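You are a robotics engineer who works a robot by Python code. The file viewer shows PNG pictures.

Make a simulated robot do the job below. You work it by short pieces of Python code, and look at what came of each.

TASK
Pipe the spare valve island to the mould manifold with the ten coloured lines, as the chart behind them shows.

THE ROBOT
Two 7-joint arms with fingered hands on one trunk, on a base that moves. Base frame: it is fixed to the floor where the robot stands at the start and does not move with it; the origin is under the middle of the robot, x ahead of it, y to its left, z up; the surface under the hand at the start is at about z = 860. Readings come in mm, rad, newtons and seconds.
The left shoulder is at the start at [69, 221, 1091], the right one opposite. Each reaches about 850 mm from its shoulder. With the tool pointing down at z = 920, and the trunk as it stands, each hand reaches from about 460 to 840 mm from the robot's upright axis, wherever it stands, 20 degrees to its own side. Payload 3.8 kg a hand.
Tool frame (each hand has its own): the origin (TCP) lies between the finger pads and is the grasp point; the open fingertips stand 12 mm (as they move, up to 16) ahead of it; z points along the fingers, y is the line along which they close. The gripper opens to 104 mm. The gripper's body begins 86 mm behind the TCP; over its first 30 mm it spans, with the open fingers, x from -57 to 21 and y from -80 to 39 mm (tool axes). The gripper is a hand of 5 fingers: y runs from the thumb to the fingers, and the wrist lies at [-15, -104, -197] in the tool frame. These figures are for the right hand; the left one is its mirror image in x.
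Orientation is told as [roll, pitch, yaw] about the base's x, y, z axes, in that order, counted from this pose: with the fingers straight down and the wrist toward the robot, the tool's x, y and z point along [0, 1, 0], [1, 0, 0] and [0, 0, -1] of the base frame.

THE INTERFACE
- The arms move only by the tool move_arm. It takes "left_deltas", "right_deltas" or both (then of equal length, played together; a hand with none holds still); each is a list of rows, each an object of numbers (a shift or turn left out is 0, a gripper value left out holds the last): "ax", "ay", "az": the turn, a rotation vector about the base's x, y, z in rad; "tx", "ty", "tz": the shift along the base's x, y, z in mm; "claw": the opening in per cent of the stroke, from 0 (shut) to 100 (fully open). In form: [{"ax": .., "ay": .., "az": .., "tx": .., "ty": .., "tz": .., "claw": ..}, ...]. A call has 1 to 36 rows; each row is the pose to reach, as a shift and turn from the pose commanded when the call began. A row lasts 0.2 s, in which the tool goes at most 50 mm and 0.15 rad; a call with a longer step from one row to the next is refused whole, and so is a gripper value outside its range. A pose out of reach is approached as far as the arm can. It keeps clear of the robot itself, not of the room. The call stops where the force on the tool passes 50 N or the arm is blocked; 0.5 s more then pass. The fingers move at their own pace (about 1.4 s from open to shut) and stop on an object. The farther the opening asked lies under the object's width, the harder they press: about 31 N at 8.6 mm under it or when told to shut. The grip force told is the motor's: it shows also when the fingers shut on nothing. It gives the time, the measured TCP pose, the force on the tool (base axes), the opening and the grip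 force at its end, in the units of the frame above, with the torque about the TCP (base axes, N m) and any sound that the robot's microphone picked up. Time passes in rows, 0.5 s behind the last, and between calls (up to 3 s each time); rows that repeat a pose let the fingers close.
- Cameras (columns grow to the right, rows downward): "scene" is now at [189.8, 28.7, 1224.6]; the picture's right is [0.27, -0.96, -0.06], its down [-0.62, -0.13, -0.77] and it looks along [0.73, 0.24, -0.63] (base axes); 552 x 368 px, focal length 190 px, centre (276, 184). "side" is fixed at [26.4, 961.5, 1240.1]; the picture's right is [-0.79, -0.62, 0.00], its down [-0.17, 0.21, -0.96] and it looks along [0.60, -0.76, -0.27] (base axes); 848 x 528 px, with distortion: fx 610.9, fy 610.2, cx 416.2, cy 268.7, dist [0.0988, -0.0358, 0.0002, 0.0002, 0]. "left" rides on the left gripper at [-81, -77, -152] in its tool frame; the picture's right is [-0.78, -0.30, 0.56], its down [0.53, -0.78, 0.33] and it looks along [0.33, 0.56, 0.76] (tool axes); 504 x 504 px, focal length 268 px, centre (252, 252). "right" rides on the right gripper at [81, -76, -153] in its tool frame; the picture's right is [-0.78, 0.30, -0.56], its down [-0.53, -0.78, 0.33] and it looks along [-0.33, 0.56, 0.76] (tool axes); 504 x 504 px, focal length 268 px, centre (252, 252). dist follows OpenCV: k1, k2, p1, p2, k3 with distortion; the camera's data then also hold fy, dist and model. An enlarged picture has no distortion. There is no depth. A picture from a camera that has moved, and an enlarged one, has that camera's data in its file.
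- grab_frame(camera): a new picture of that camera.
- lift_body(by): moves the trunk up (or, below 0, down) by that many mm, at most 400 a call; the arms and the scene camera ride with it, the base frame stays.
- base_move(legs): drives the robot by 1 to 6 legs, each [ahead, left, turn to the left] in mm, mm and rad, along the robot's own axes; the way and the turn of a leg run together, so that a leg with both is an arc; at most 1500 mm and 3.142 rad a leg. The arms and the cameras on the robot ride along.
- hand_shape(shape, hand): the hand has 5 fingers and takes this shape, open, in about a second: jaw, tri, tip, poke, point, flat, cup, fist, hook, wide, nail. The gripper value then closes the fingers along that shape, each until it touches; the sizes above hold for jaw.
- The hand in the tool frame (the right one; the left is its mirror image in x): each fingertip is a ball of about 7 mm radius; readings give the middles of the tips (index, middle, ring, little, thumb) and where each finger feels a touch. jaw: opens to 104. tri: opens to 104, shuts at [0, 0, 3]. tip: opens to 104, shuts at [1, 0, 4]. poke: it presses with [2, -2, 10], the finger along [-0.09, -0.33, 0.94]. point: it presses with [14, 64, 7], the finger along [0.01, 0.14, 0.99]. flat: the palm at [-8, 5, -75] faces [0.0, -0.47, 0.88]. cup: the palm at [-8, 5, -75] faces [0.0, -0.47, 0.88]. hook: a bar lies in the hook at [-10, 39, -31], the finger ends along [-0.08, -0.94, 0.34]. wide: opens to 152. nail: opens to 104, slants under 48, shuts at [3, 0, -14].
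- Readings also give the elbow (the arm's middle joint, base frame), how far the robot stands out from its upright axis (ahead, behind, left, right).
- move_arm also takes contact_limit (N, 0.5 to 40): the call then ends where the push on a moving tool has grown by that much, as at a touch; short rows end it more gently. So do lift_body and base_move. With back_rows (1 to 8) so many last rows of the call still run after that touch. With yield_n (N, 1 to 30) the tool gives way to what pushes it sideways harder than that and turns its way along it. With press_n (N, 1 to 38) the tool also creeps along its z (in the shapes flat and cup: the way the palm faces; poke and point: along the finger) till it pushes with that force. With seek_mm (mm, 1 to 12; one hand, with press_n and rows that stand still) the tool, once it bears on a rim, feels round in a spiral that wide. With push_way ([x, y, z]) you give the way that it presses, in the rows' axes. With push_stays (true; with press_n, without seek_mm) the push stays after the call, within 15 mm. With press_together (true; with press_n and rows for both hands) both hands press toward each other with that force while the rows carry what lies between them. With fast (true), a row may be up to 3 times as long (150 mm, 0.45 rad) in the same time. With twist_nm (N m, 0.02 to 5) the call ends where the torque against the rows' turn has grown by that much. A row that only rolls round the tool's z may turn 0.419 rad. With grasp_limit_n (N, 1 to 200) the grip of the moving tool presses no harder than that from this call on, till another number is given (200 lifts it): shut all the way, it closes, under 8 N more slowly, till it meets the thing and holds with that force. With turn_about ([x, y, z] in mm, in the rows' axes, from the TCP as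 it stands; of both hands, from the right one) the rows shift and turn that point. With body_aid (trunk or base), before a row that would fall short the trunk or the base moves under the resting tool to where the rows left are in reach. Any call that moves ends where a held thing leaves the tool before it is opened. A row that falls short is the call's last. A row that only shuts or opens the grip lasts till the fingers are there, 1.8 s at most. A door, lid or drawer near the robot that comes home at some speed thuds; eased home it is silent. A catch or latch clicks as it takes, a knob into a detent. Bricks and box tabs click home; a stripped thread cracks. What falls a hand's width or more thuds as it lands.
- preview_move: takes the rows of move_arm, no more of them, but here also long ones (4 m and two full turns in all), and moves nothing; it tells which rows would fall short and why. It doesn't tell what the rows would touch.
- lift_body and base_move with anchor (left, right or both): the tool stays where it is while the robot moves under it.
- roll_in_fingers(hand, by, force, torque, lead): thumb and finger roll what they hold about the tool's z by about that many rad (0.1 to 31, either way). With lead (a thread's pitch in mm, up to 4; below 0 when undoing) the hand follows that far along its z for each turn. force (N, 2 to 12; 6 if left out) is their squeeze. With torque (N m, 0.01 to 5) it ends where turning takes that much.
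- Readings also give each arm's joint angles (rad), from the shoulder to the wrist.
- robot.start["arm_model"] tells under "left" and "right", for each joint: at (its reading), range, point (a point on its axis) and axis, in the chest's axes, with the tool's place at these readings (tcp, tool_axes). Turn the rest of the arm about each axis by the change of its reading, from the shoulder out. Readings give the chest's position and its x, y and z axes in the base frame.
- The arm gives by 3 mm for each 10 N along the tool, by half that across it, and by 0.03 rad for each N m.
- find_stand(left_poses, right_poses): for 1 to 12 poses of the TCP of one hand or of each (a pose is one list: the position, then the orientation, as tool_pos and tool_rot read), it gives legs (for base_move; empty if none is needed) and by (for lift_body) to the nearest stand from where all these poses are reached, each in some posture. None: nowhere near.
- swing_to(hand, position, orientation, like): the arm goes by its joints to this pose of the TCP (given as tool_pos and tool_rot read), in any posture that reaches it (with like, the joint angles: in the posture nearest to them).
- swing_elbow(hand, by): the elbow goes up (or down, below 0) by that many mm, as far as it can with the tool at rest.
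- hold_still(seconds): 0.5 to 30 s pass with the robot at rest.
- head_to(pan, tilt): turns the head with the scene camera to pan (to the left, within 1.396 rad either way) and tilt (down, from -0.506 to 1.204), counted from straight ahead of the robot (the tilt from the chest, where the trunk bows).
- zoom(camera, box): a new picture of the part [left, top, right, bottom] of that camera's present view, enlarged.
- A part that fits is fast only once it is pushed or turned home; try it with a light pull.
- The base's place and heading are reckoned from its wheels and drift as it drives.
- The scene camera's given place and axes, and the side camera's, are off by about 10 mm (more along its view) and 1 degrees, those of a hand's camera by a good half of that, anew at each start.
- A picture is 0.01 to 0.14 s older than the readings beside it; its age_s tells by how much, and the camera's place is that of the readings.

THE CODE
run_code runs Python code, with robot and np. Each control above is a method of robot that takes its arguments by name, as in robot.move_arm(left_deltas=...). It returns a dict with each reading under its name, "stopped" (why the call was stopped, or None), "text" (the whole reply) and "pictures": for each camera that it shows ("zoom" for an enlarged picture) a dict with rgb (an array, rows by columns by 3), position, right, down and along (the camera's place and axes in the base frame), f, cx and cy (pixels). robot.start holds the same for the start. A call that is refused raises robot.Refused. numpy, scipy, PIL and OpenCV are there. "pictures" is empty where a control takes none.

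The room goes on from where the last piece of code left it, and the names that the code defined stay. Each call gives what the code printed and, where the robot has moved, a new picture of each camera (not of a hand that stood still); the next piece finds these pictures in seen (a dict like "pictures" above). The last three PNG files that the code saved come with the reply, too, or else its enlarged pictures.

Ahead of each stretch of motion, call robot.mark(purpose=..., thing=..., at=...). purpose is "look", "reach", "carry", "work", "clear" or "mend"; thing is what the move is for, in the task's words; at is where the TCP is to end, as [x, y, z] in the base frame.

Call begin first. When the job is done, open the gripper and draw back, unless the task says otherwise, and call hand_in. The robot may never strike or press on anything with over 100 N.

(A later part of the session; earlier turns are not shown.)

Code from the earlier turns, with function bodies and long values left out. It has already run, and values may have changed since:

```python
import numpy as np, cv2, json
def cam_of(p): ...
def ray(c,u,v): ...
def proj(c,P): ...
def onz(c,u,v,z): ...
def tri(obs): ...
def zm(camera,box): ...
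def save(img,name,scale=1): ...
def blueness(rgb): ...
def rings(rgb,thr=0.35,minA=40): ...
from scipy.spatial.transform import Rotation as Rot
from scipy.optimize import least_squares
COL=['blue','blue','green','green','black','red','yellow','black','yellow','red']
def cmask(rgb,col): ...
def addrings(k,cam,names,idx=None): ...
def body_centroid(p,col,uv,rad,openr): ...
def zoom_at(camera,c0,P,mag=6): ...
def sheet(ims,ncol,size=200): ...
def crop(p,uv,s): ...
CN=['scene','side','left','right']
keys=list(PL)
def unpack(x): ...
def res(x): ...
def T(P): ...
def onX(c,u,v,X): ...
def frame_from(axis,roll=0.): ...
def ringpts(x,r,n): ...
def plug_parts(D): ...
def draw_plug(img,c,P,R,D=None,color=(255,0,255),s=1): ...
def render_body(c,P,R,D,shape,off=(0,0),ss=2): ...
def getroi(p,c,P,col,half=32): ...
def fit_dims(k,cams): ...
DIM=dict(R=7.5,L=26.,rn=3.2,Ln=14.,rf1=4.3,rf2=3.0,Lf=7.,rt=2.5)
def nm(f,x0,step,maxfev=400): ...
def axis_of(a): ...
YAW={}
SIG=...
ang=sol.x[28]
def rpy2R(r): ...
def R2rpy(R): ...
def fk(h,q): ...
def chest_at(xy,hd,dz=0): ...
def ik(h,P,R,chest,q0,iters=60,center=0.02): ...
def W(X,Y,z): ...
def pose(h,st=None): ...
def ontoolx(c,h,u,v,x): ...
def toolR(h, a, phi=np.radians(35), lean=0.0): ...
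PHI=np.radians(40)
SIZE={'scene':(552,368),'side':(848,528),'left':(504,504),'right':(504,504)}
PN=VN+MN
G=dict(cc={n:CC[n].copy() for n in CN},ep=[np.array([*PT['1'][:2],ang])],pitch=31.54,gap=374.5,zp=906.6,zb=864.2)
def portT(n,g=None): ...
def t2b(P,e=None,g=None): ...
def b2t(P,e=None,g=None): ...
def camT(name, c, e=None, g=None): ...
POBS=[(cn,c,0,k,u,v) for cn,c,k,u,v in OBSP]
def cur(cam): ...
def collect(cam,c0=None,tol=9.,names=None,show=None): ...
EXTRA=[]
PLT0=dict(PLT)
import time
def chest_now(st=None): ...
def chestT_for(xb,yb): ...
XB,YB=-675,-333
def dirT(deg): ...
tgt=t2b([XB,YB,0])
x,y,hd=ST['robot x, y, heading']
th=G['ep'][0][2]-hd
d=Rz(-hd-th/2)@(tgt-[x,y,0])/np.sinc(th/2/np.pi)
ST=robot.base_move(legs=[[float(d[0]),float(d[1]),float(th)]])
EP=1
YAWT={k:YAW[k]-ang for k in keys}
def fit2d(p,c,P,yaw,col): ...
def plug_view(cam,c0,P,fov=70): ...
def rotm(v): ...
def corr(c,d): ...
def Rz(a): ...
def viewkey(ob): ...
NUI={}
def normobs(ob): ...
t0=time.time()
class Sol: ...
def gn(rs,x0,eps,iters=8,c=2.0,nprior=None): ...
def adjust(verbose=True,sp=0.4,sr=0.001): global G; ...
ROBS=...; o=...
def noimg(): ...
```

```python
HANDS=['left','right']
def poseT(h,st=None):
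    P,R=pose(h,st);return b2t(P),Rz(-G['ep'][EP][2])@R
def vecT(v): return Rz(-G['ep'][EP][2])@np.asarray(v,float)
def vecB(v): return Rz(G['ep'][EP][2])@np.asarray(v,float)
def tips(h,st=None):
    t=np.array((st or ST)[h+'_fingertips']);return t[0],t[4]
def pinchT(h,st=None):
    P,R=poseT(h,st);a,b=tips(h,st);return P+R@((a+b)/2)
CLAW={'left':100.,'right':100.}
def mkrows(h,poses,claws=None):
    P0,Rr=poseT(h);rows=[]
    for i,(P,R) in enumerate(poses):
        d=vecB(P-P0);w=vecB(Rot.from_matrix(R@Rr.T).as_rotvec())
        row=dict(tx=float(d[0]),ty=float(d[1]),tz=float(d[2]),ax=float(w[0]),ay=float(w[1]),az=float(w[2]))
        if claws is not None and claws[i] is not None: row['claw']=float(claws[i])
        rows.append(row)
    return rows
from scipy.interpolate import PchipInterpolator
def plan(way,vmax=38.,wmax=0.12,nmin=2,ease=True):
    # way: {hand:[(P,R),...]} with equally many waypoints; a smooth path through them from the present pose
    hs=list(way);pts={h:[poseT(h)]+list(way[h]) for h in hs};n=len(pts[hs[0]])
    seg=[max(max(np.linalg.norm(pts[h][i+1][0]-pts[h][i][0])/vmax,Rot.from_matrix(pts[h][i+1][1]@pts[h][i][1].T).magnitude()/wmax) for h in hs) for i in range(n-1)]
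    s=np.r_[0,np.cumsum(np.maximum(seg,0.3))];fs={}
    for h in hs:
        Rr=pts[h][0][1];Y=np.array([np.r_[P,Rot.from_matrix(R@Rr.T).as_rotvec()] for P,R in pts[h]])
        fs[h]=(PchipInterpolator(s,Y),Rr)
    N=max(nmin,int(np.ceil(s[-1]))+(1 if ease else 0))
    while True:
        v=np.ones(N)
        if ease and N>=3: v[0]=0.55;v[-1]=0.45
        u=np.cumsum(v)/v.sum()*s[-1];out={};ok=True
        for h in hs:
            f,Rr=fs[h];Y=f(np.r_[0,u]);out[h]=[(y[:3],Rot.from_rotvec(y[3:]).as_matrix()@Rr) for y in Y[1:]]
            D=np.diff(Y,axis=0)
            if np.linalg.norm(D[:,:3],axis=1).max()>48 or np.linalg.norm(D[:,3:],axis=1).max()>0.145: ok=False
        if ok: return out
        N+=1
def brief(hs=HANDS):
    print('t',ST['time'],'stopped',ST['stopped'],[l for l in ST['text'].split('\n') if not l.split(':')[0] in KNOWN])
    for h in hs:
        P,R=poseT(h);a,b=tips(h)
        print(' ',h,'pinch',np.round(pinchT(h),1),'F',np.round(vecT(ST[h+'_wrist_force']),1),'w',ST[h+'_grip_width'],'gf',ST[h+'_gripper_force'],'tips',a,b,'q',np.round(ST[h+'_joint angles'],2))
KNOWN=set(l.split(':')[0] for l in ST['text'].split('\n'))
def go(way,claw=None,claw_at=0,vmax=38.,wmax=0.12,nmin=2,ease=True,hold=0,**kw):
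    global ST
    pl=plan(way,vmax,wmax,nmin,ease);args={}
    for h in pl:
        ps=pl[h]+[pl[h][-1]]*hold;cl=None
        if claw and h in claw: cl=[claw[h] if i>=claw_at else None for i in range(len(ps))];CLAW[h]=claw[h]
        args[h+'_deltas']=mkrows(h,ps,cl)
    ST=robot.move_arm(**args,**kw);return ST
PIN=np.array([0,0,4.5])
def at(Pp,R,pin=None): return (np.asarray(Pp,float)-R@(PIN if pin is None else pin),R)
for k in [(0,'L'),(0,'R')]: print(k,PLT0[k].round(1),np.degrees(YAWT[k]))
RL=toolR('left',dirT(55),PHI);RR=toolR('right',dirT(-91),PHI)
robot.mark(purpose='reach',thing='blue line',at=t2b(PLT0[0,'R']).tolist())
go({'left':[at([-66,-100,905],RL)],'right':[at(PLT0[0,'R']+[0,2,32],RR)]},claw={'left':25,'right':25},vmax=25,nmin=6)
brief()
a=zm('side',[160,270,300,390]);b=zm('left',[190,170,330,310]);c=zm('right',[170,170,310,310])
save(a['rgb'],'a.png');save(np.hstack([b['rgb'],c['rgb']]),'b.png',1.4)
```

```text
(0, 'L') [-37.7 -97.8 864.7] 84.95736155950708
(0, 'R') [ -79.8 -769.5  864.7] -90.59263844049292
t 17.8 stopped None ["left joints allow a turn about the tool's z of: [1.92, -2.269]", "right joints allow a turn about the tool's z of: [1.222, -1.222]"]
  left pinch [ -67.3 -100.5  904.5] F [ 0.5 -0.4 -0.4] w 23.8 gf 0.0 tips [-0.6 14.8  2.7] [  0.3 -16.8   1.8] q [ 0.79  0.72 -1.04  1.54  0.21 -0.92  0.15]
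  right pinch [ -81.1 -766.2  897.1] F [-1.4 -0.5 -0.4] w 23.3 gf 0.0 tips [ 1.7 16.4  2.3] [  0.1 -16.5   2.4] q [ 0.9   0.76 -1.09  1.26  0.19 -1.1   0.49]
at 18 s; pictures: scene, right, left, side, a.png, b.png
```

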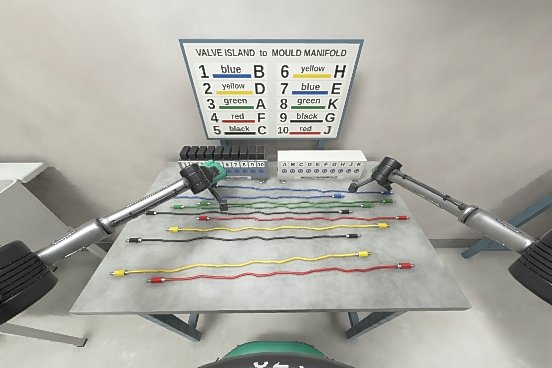

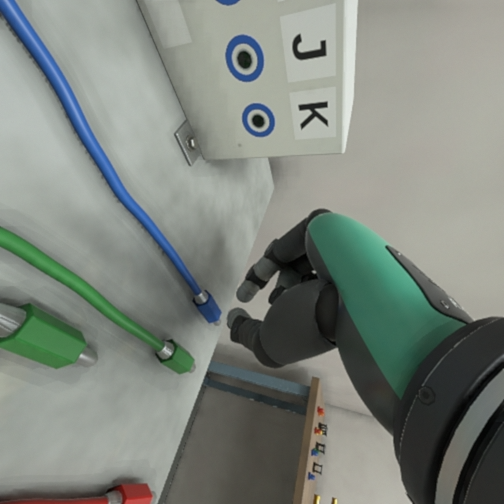

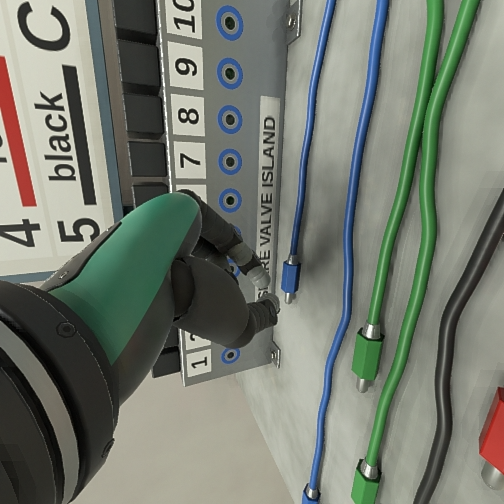

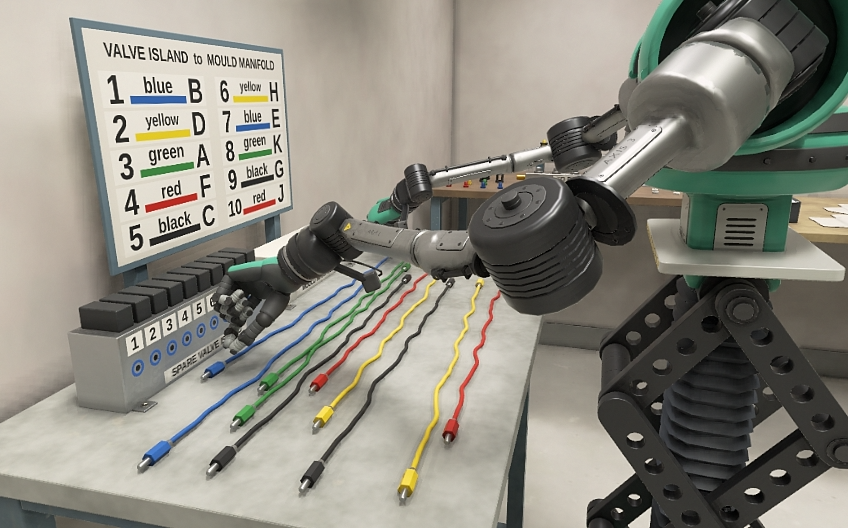

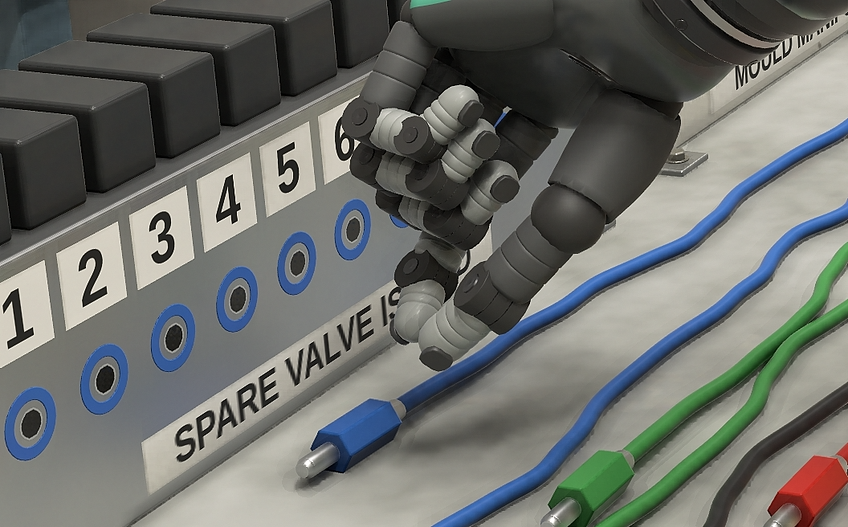

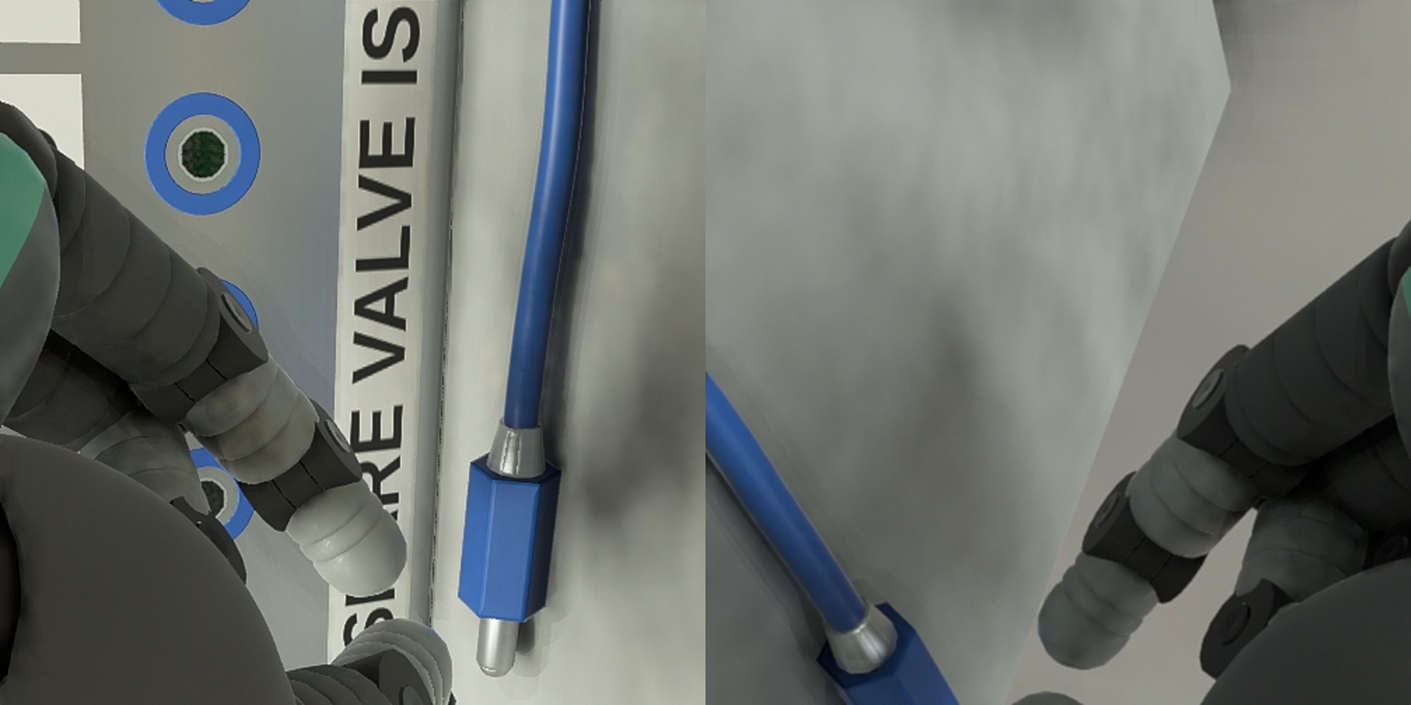

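```python
for cam in ['left','right']:
    c0=cam_of(cur(cam))
    o=collect(cam,c0,tol=6);print(cam,[x[3] for x in o]);ROBS+=o
    for k in keys:
        if COL[k[0]]=='black': continue
        v=plug_view(cam,c0,PLT0[k])
        if v is None: continue
        f=fit2d(v[0],v[1],PLT0[k],YAWT[k],COL[k[0]])
        if f and f[2]>0.95:
            POBS.append((cam,cam_of(v[0]),EP,k,*f[0]));print('  ',k,np.round(f[3]-PLT0[k],1),round(np.degrees(f[1]-YAWT[k]),1),round(f[2],3))
adjust(2)
def draw_ball(img,c,P,r,color=(0,255,255),s=1):
    uv=proj(c,P)*s-.5;rr=r*c['f']/((P-c['position'])@c['along'])*s
    cv2.circle(img,(int(uv[0]*16),int(uv[1]*16)),int(rr*16),color,1,cv2.LINE_AA,4)
def tipview(cam,h,fov=70,size=500):
    p,c=plug_view(cam,cam_of(cur(cam)),pinchT(h),fov);im=p['rgb'].copy();P,R=poseT(h)
    for t in tips(h): draw_ball(im,c,P+R@t,7)
    return p,c,im
ims=[tipview('left','left')[2],tipview('right','right')[2]]
save(np.hstack(ims),'a.png',1.4)
p,c,im=tipview('side','left',120);save(im,'b.png',1.5)
```

```text
left ['6', '7', '8', '10', '9']
   (2, 'L') [-0.1  0.7  0.3] -1.9 0.957
   (3, 'L') [-0.4  1.7  0.4] 1.4 0.953
right ['J', 'K']
   (3, 'R') [-2.4 -1.8  0. ] -1.8 0.979
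   (5, 'R') [-2.  -1.5  0.2] -3.2 0.955
rms 0.36 n 171 84
scene [-2.6115  4.446   0.6512  0.0138 -0.0011 -0.0064] [0.9276 1.0342 1.791  0.001  0.0012 0.0011]
side [ 2.5212 -3.7154 15.9656 -0.0064 -0.0053 -0.0028] [1.936  1.1091 1.6737 0.0011 0.0017 0.0014]
left [-8.2065  4.8768 -4.688  -0.0043  0.0002 -0.0018] [0.8287 1.0335 1.6177 0.0013 0.001  0.0009]
right [ 3.7104 -4.914  -6.5527  0.0084  0.0061  0.005 ] [0.8573 1.3888 1.4387 0.0015 0.0013 0.0015]
pitch gap zp zb [ 31.93 379.19 908.35 865.56] [0.03 0.29 1.04 1.07]
ep [742.5438 608.7975   0.3958 729.808  617.6674   0.4149] [1.757 0.761 0.001 1.7   0.759 0.001]
('scene', 0) 40 [ 0.13  0.13 -0.35] [-0.2   0.38  0.3 ] rms 0.33
('side', 0) 39 [ 0.01 -0.02  0.01] [-0.04 -0.04 -0.02] rms 0.15
('right', 0) 22 [ 0.01 -0.21 -0.08] [ 1.55 -0.19 -0.41] rms 0.25
('left', 0) 27 [-0.11  0.17 -0.13] [-0.18  0.18 -0.78] rms 0.27
('scene', 0) 20 [-0.16 -0.03  0.09] [ 0.11 -0.5  -0.08] rms 0.16
('left', 0) 20 [ 0.02 -0.15  0.27] [0.91 0.09 0.21] rms 0.18
('right', 0) 13 [0.11 0.   0.15] [-0.32  0.59  0.38] rms 0.1
('left', 0) 13 [-0.23  0.03 -0.22] [-0.23 -0.71  1.41] rms 0.11
('scene', 1) 31 [ 0.02 -0.08  0.24] [ 0.17  0.1  -0.25] rms 0.2
('left', 1) 13 [ 0.04  0.11 -0.45] [-0.47  0.15 -0.34] rms 0.23
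('right', 1) 6 [-0.11  1.06 -0.15] [-1.61 -0.36 -0.07] rms 0.44
('left', 1) 7 [ 0.2  -0.11  0.55] [-0.04  0.25 -0.34] rms 0.31
('right', 1) 4 [ 0.03 -0.65  0.05] [0.5  0.08 0.2 ] rms 0.35
at 18 s; pictures: a.png, b.png
```

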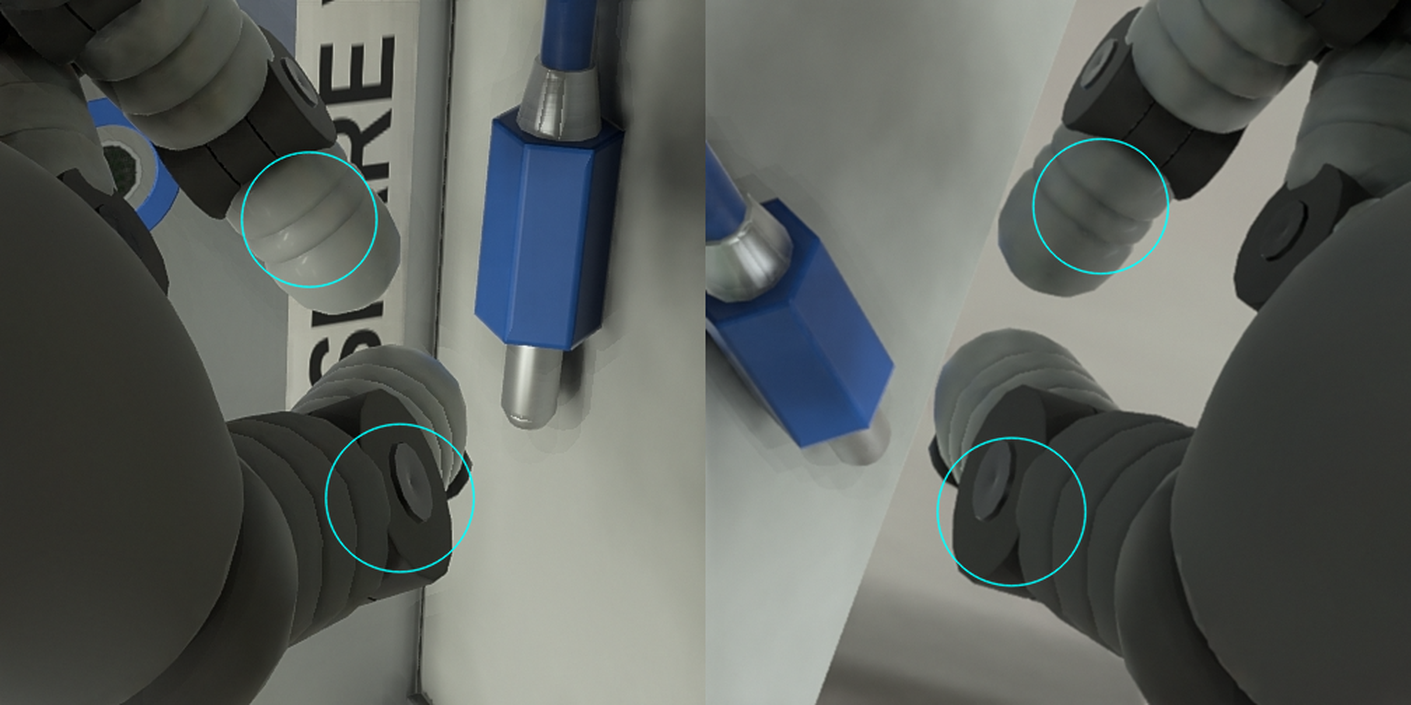

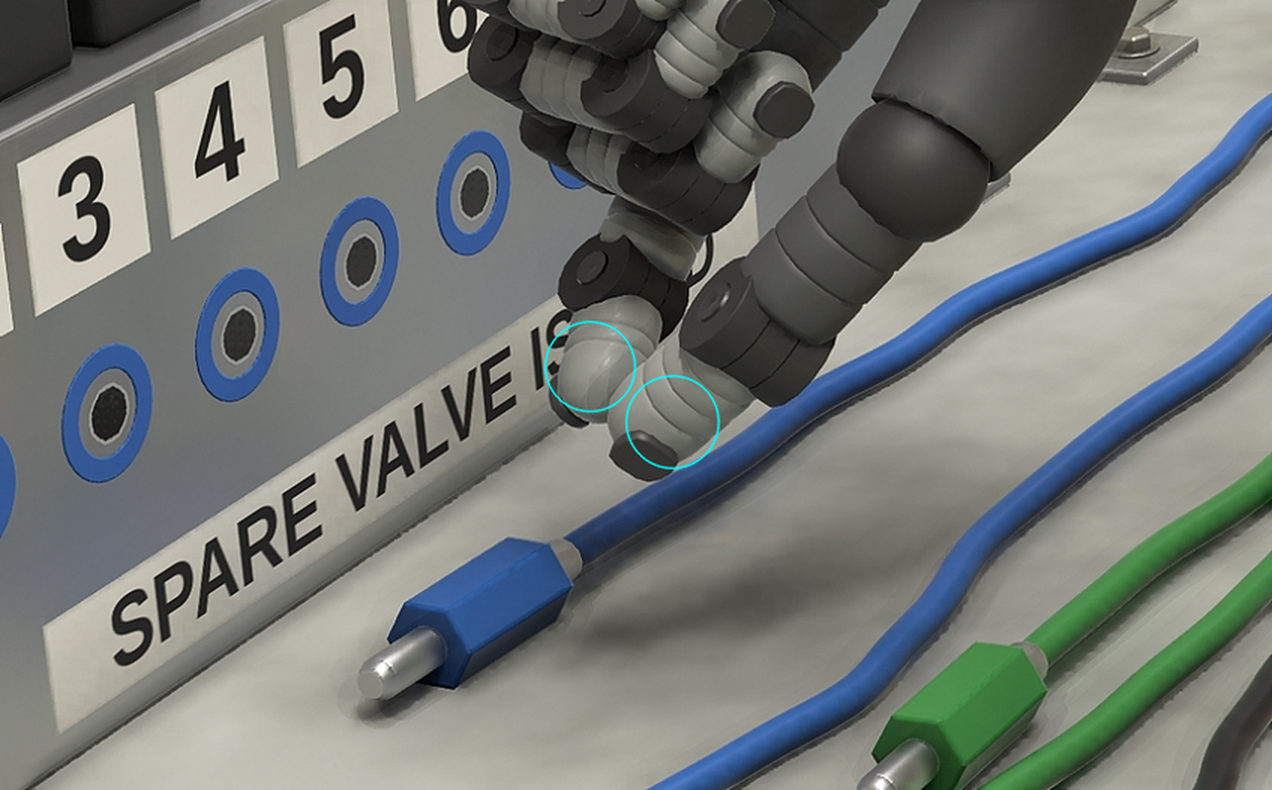

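```python
def rest(s=0.5):
    global ST
    ST=robot.hold_still(seconds=s);return ST
rest();print(ST['text'])
ims=[tipview('left','left')[2],tipview('right','right')[2]]
save(np.hstack(ims),'a.png',1.4)
```

```text
time: 18.3
left_tool_pos: [710.1, 497.9, 906.2]
left_tool_rot: [0.7, 0.002, -0.198]
left_wrist_force: [0.5, 0.0, -0.4]
left_mean force: [0.43, 0.04, 0.15]
left_moment: [0.02, 0.01, -0.01]
left_grip_width: 26.3
left_gripper_force: 0.2
left_shape: tip
left_fingertips: [[-0.9, 20.4, 3.4], [9.1, -4.5, -46.5], [25.2, -6.6, -55.2], [36.1, -8.6, -62.2], [-0.3, -20.9, 3.4]]
left_joint angles: [0.787, 0.723, -1.037, 1.543, 0.206, -0.922, 0.147]
left_elbow: [264.5, 470.3, 1112.5]
right_tool_pos: [965.2, -114.6, 899.5]
right_tool_rot: [-0.699, -0.001, 0.402]
right_wrist_force: [-0.6, -0.6, -0.5]
right_mean force: [-0.06, -0.16, -0.27]
right_moment: [0.02, 0.03, 0.0]
right_grip_width: 25.4
right_gripper_force: 0.1
right_shape: tip
right_fingertips: [[-0.3, 19.8, 4.0], [-8.8, -4.6, -46.5], [-24.9, -7.2, -55.1], [-36.0, -7.9, -61.4], [-0.4, -21.8, 3.2]]
right_joint angles: [0.897, 0.766, -1.089, 1.258, 0.19, -1.096, 0.494]
right_elbow: [584.9, -261.3, 1134.9]
trunk travel left (down, up): [-345.0, 111.0]
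robot x, y, heading: [238.0, 31.8, 0.401]
stands out: [656.0, 390.0, 474.0, 479.0]
chest position: [222.3, 24.6, 1273.8]
chest axes: [[0.9213, 0.3874, -0.0343], [-0.3876, 0.9218, 0.0], [0.0317, 0.0133, 0.9994]]
head pan, tilt: [0.0, 0.749]
at 18 s; pictures: scene, side, a.png
```

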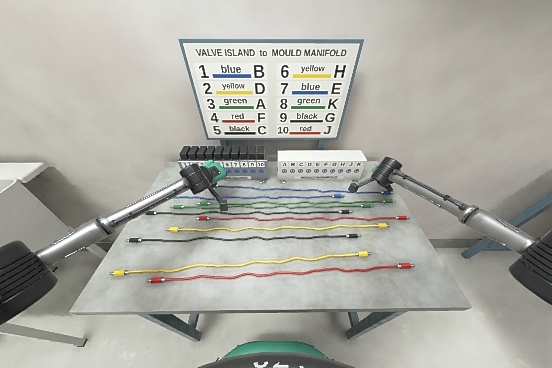

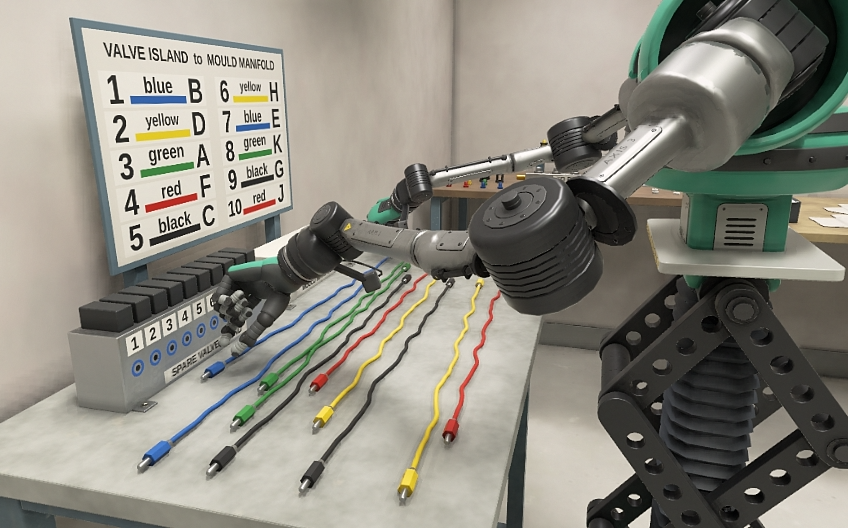

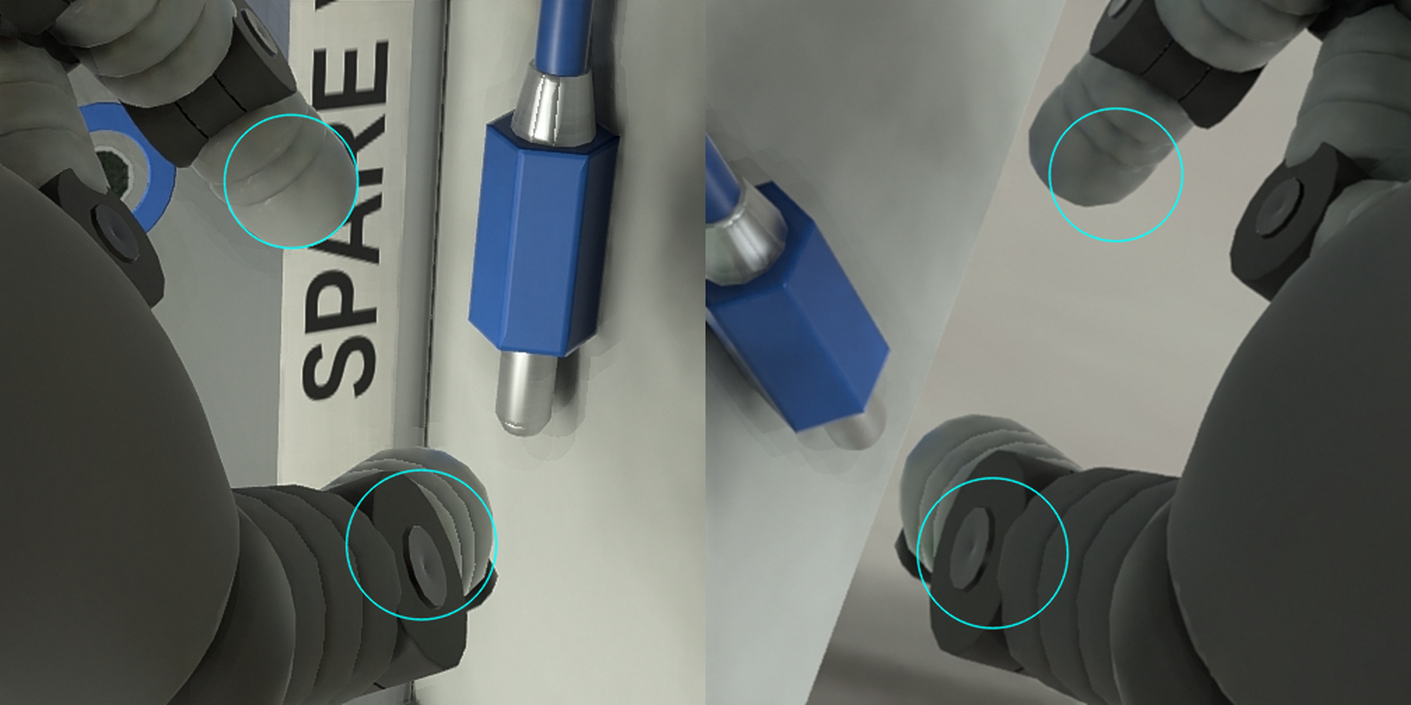

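```python
def add_tip_constraint(h,p,uvs):
    c0=cam_of(p);P,R=pose(h);pts=[P+R@t for t in tips(h)]
    def f(g):
        c=corr(c0,g['cc'][h]);r=[]
        for Q,uv in zip(pts,uvs):
            if uv is not None: r+=list((proj(c,Q)-uv)*((Q-c['position'])@c['along'])/c['f']/0.7)
        return np.array(r)
    EXTRA.append(f);return f
pl_,_,_=tipview('left','left');pr_,_,_=tipview('right','right')
f1=add_tip_constraint('left',pl_,[np.array([296,186])/1.4,np.array([417,523])/1.4])
f2=add_tip_constraint('right',pr_,[np.array([385,145])/1.4,np.array([269,491])/1.4])
print(f1(G)*.7,f2(G)*.7)
adjust(2);print(f1(G)*.7,f2(G)*.7)
p,c,im=tipview('side','left',150);save(im,'b.png',1.5)
def ontoolxT(c,h,u,v,x):
    P,R=poseT(h);d=R.T@ray(c,u,v);o=R.T@(c['position']-P);t=(x-o[0])/d[0];return np.round(o+t*d,1)
cside=c
```

```text
[-0.492761   -0.4499605   0.42098714  2.0850429 ] [2.70635785 3.16522092 1.70003984 5.83204018]
rms 0.41 n 171 84
scene [-2.2571  4.6053 -3.5564  0.0133 -0.001  -0.0065] [0.768  0.791  0.7175 0.001  0.0011 0.001 ]
side [ 5.4291 -5.5807 14.0604 -0.0063 -0.0053 -0.003 ] [1.5351 0.8817 1.0455 0.0011 0.0015 0.0014]
left [-8.9324  5.3458 -8.6729 -0.0048  0.0009 -0.0017] [0.4732 0.4944 0.7014 0.0012 0.001  0.0008]
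right [ 5.36   -1.2795 -9.0056  0.0099  0.0053  0.0051] [0.5019 0.6086 0.6569 0.0014 0.0011 0.0012]
pitch gap zp zb [ 31.94 379.29 910.63 867.88] [0.02 0.28 0.54 0.57]
ep [739.3714 608.009    0.3959 726.8251 615.9031   0.415 ] [1.036 0.583 0.001 0.846 0.58  0.001]
('scene', 0) 40 [-0.05  0.05 -0.31] [-0.02 -0.05  0.26] rms 0.34
('side', 0) 39 [ 0.02 -0.02  0.01] [-0.04 -0.04 -0.02] rms 0.16
('right', 0) 22 [-0.04 -0.38 -0.13] [ 2.04 -0.32 -0.35] rms 0.25
('left', 0) 27 [ 0.08  0.32 -0.13] [-0.53  0.62 -0.69] rms 0.28
('scene', 0) 20 [-0.04 -0.03  0.06] [ 0.15 -0.11 -0.11] rms 0.15
('left', 0) 20 [ 0.11 -0.11  0.33] [0.54 0.49 0.21] rms 0.18
('right', 0) 13 [ 0.1  -0.05  0.05] [-0.08  0.45  0.68] rms 0.08
('left', 0) 13 [-0.41 -0.14 -0.17] [ 0.26 -1.37  1.32] rms 0.12
('scene', 1) 31 [0.08 0.   0.24] [-0.05  0.16 -0.19] rms 0.19
('left', 1) 13 [-0.15  0.16 -0.5 ] [-0.46 -0.21 -0.28] rms 0.23
('right', 1) 6 [-0.22  1.12 -0.01] [-1.9  -0.44 -0.16] rms 0.39
('left', 1) 7 [0.03 0.01 0.49] [-0.12  0.04 -0.37] rms 0.27
('right', 1) 4 [-0.21 -0.7   0.14] [ 0.5  -0.11  0.07] rms 0.46
[ 0.01623254 -1.31567375  0.69832857  0.54067127] [ 1.22242903 -0.40137724  0.34305653  1.81572582]
at 18 s; pictures: b.png
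```

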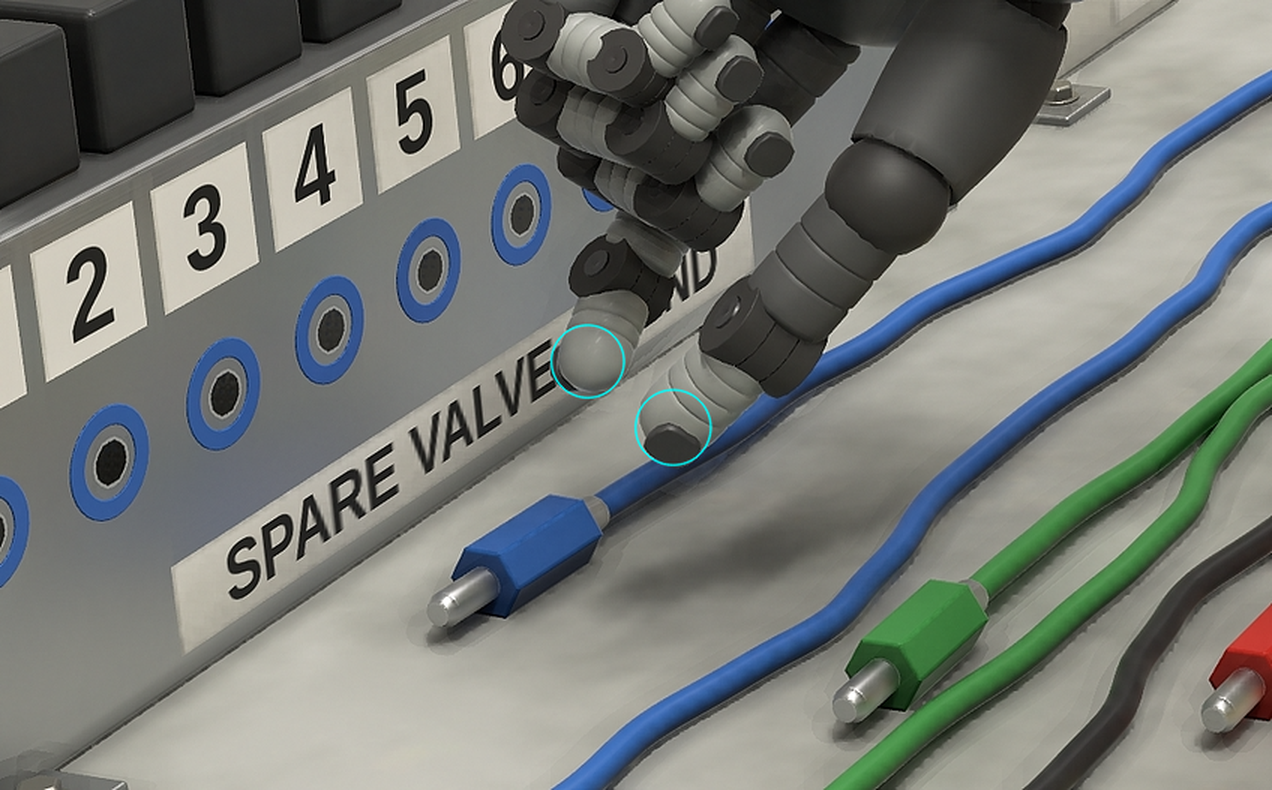

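```python
KN={}
for n,u,v,x in [('index DIP',592,266,6),('ring PIP',540,97,35),('little PIP',530,24,50),('mid PIP',575,160,18),('thumb IP',728,322,8),('thumb MP',886,196,0),('ring DIP',640,130,33),('little DIP',617,62,46)]:
    KN[n]=ontoolxT(cside,'left',u/1.5,v/1.5,x);print(n,KN[n])
for beta in [0,20,35,45]:
    R=toolR('left',dirT(90-beta),PHI)
    print(beta,{n:round(float((R@(KN[n]-[0,0,3.4]))[0])+8,1) for n in ['index DIP','ring PIP','little PIP','mid PIP']},'index MCP',round((R@np.array([-8,35,-82]))[0]+11,1),'index PIP',round((R@np.array([-3,38,-33]))[0]+9,1))
for k in [(0,'L'),(0,'R')]:
    print(k,PLT0[k].round(1))
    for cam in ['side','scene','left' if k[1]=='L' else 'right']:
        v=plug_view(cam,cam_of(cur(cam)),PLT0[k]);f=fit2d(v[0],v[1],PLT0[k],YAWT[k],'blue')
        if f: print('  ',cam,np.round(onz(v[1],*f[0],G['zb']),1),round(np.degrees(f[1]),1),round(f[2],2))
noimg()
```

```text
index DIP [  6.   26.7 -12.5]
ring PIP [ 35.   26.2 -35.6]
little PIP [ 50.   16.1 -46.7]
mid PIP [ 18.   33.1 -28.2]
thumb IP [  8.  -31.2 -18.8]
thumb MP [  0.  -41.2 -53. ]
ring DIP [ 33.  -10.1 -40.5]
little DIP [ 46.  -13.1 -49.2]
0 {'index DIP': 34.7, 'ring PIP': 34.2, 'little PIP': 24.1, 'mid PIP': 41.1} index MCP 46.0 index PIP 47.0
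20 {'index DIP': 31.2, 'ring PIP': 33.2, 'little PIP': 25.2, 'mid PIP': 36.9} index MCP 23.8 index PIP 36.7
35 {'index DIP': 26.6, 'ring PIP': 30.5, 'little PIP': 24.7, 'mid PIP': 31.4} index MCP 5.9 index PIP 26.6
45 {'index DIP': 22.9, 'ring PIP': 27.8, 'little PIP': 23.7, 'mid PIP': 26.8} index MCP -5.9 index PIP 19.2
(0, 'L') [-37.7 -97.7 867.9]
   side [-37.9 -97.3 867.9] 87.5 0.87
   scene [ 13.9 -58.4 867.9] 100.2 0.0
   left [-38.4 -97.5 867.9] 85.4 0.88
(0, 'R') [ -79.8 -768.8  867.9]
   side [ -72.5 -684.2  867.9] -89.8 0.73
   scene [ -79.8 -769.2  867.9] -92.5 0.82
   right [ -81.  -769.2  867.9] -92.7 0.93
at 18 s; pictures: a.png
```

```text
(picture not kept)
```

```python
PIN=np.array([-0.3,-0.3,3.6])
RL=toolR('left',dirT(55),PHI);RR=toolR('right',dirT(-92),PHI)
gR=np.array([-80.5,-767.7,0]);gL=np.array([-38.5,-91,0])
go({'left':[at(gL+[-8,-3,893],RL),at(gL+[0,0,880],RL)],'right':[at(gR+[0,0,885],RR),at(gR+[0,0,876],RR)]},vmax=12)
brief()
go({'left':[at(gL+[0,0,870.5],RL)],'right':[at(gR+[0,0,865],RR)]},vmax=1.5,ease=False,contact_limit=2.5)
brief()
ims=[tipview('left','left')[2],tipview('right','right')[2]]
save(np.hstack(ims),'a.png',1.4)
p,c,im=tipview('side','left',120);save(im,'b.png',1.2)
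```

```text
t 19.5 stopped None ["left joints allow a turn about the tool's z of: [1.396, -1.92]", "right joints allow a turn about the tool's z of: [1.222, -1.222]"]
  left pinch [-40.4 -92.8 881.1] F [ 0.1 -0.8  0.3] w 26.3 gf 0.0 tips [-0.9 20.4  3.4] [ -0.3 -20.9   3.4] q [ 0.8   0.65 -1.04  1.38  0.2  -0.83  0.12]
  right pinch [ -79.5 -766.8  874.5] F [-0.4 -0.6  0.5] w 25.4 gf 0.1 tips [-0.3 19.8  4. ] [ -0.4 -21.8   3.2] q [ 0.87  0.74 -1.09  1.21  0.15 -1.08  0.54]
t 21.4 stopped None ['right_touch: [[3.0, 22.4, 12.9], -, -, -, -]', "left joints allow a turn about the tool's z of: [1.396, -1.745]", "right joints allow a turn about the tool's z of: [1.222, -1.222]"]
  left pinch [-37.1 -89.4 871. ] F [-0.1  0.3  0.2] w 26.3 gf 0.0 tips [-0.9 20.4  3.4] [ -0.3 -20.9   3.4] q [ 0.8   0.64 -1.05  1.33  0.19 -0.8   0.12]
  right pinch [ -83.4 -767.3  868.9] F [-0.8 -0.2  2.4] w 25.7 gf 0.1 tips [-0.3 19.8  4. ] [ -0.4 -21.8   3.2] q [ 0.86  0.73 -1.1   1.2   0.14 -1.06  0.55]
at 21 s; pictures: scene, right, left, side, a.png, b.png
```

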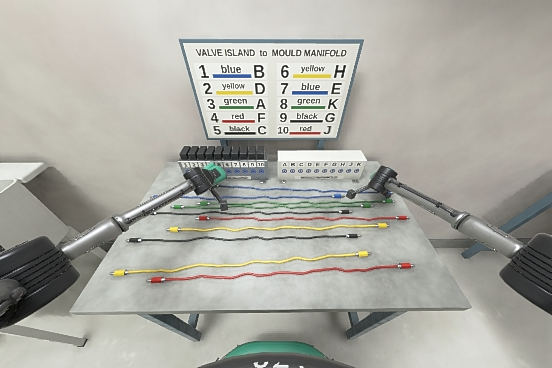

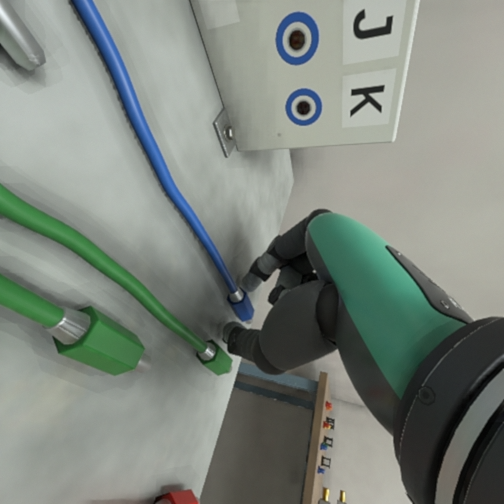

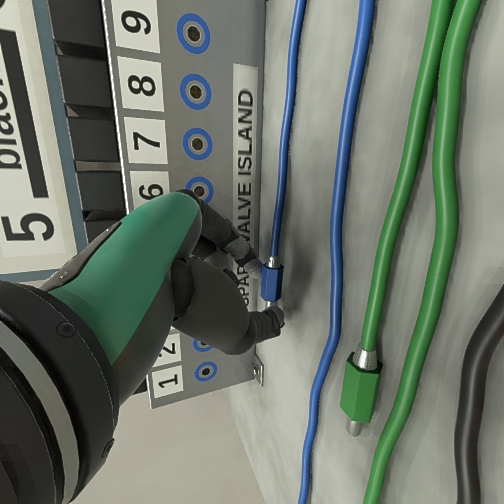

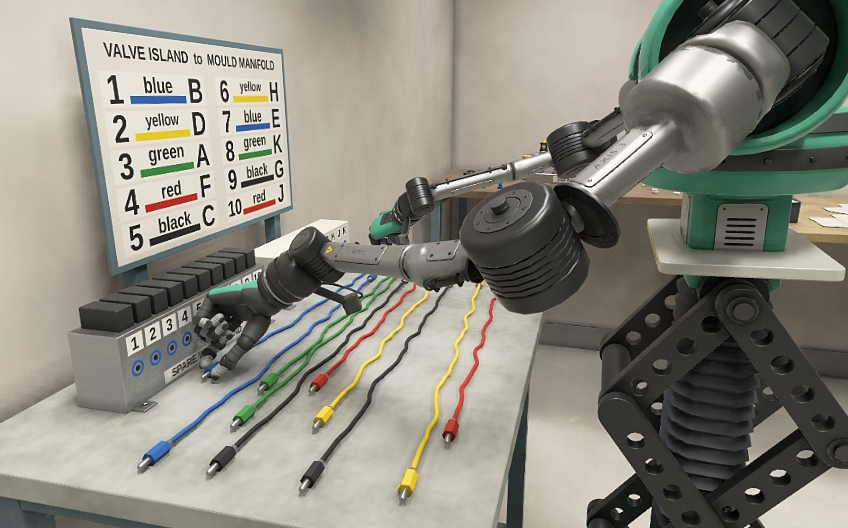

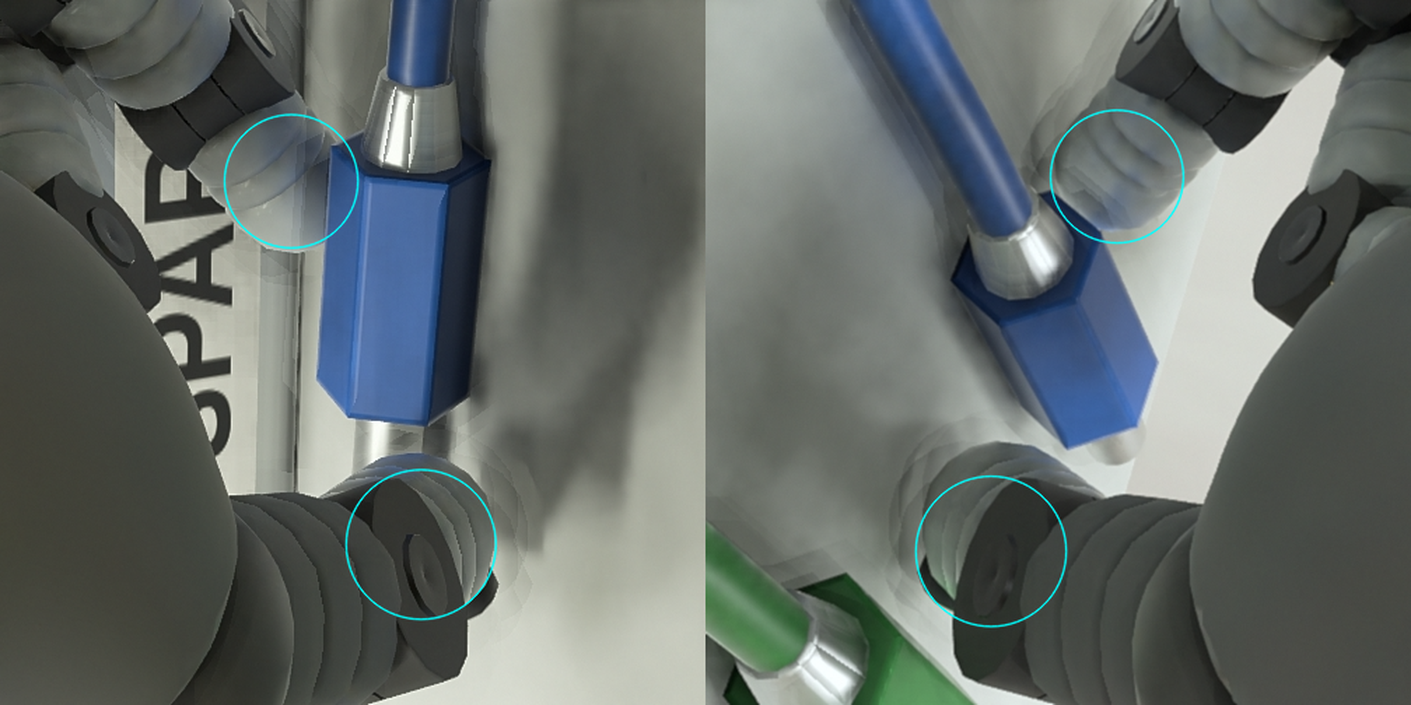

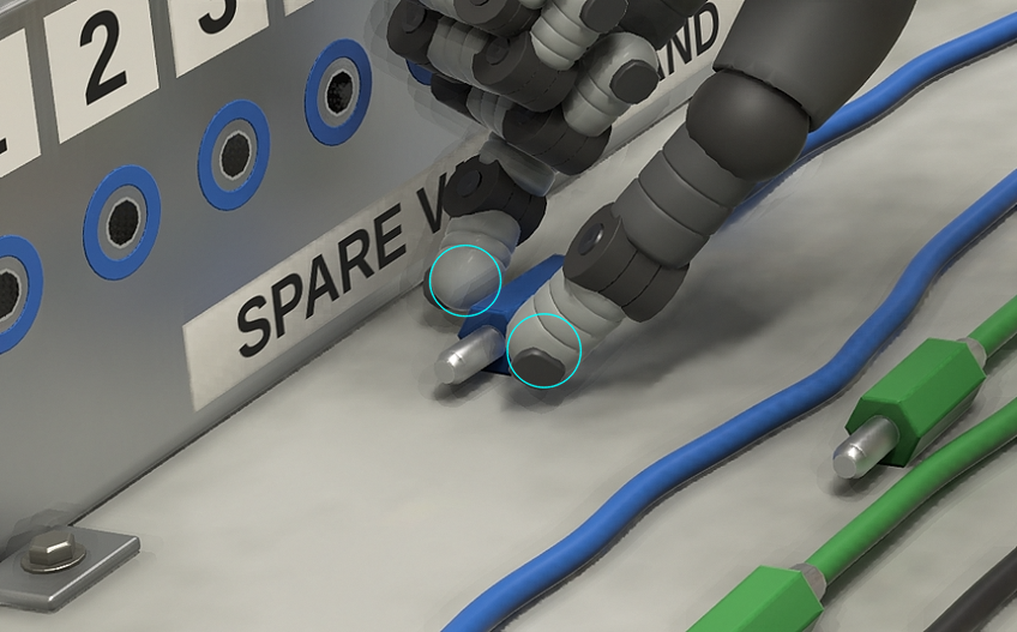

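```python
robot.mark(purpose='reach',thing='blue line',at=t2b([-55,-99.5,869]).tolist())
RL1=toolR('left',dirT(72),PHI);RL2=toolR('left',dirT(89),PHI)
go({'left':[at([-46.5,-94,869.8],RL1),at([-55,-99.5,869.3],RL2)],'right':[at([-81.8,-767.5,869.2],RR),at([-81,-767.7,868.9],RR)]},vmax=6,wmax=0.1,hold=1)
brief()
ims=[tipview('left','left')[2],tipview('right','right')[2]]
save(np.hstack(ims),'a.png',1.4)
p,c,im=tipview('side','left',120);save(im,'b.png',1.2)
```

```text
t 23.2 stopped None ['right_touch: [[3.2, 17.7, 12.4], -, -, -, [3.1, -21.0, 10.9]]', "left joints allow a turn about the tool's z of: [1.396, -0.873]", "right joints allow a turn about the tool's z of: [1.047, -1.222]"]
  left pinch [ -56.3 -100.7  869.6] F [-0.4 -0.2  0.1] w 26.3 gf 0.0 tips [-0.9 20.4  3.4] [ -0.3 -20.9   3.4] q [ 0.84  0.35 -1.    1.12 -0.09 -1.29  0.55]
  right pinch [ -82.2 -767.8  870.6] F [ 0.2 -0.2  4. ] w 23.8 gf 0.8 tips [-0.1 17.4  2.9] [ -1.6 -17.8   3.1] q [ 0.86  0.73 -1.1   1.19  0.14 -1.06  0.55]
at 23 s; pictures: scene, left, side, a.png, b.png
```

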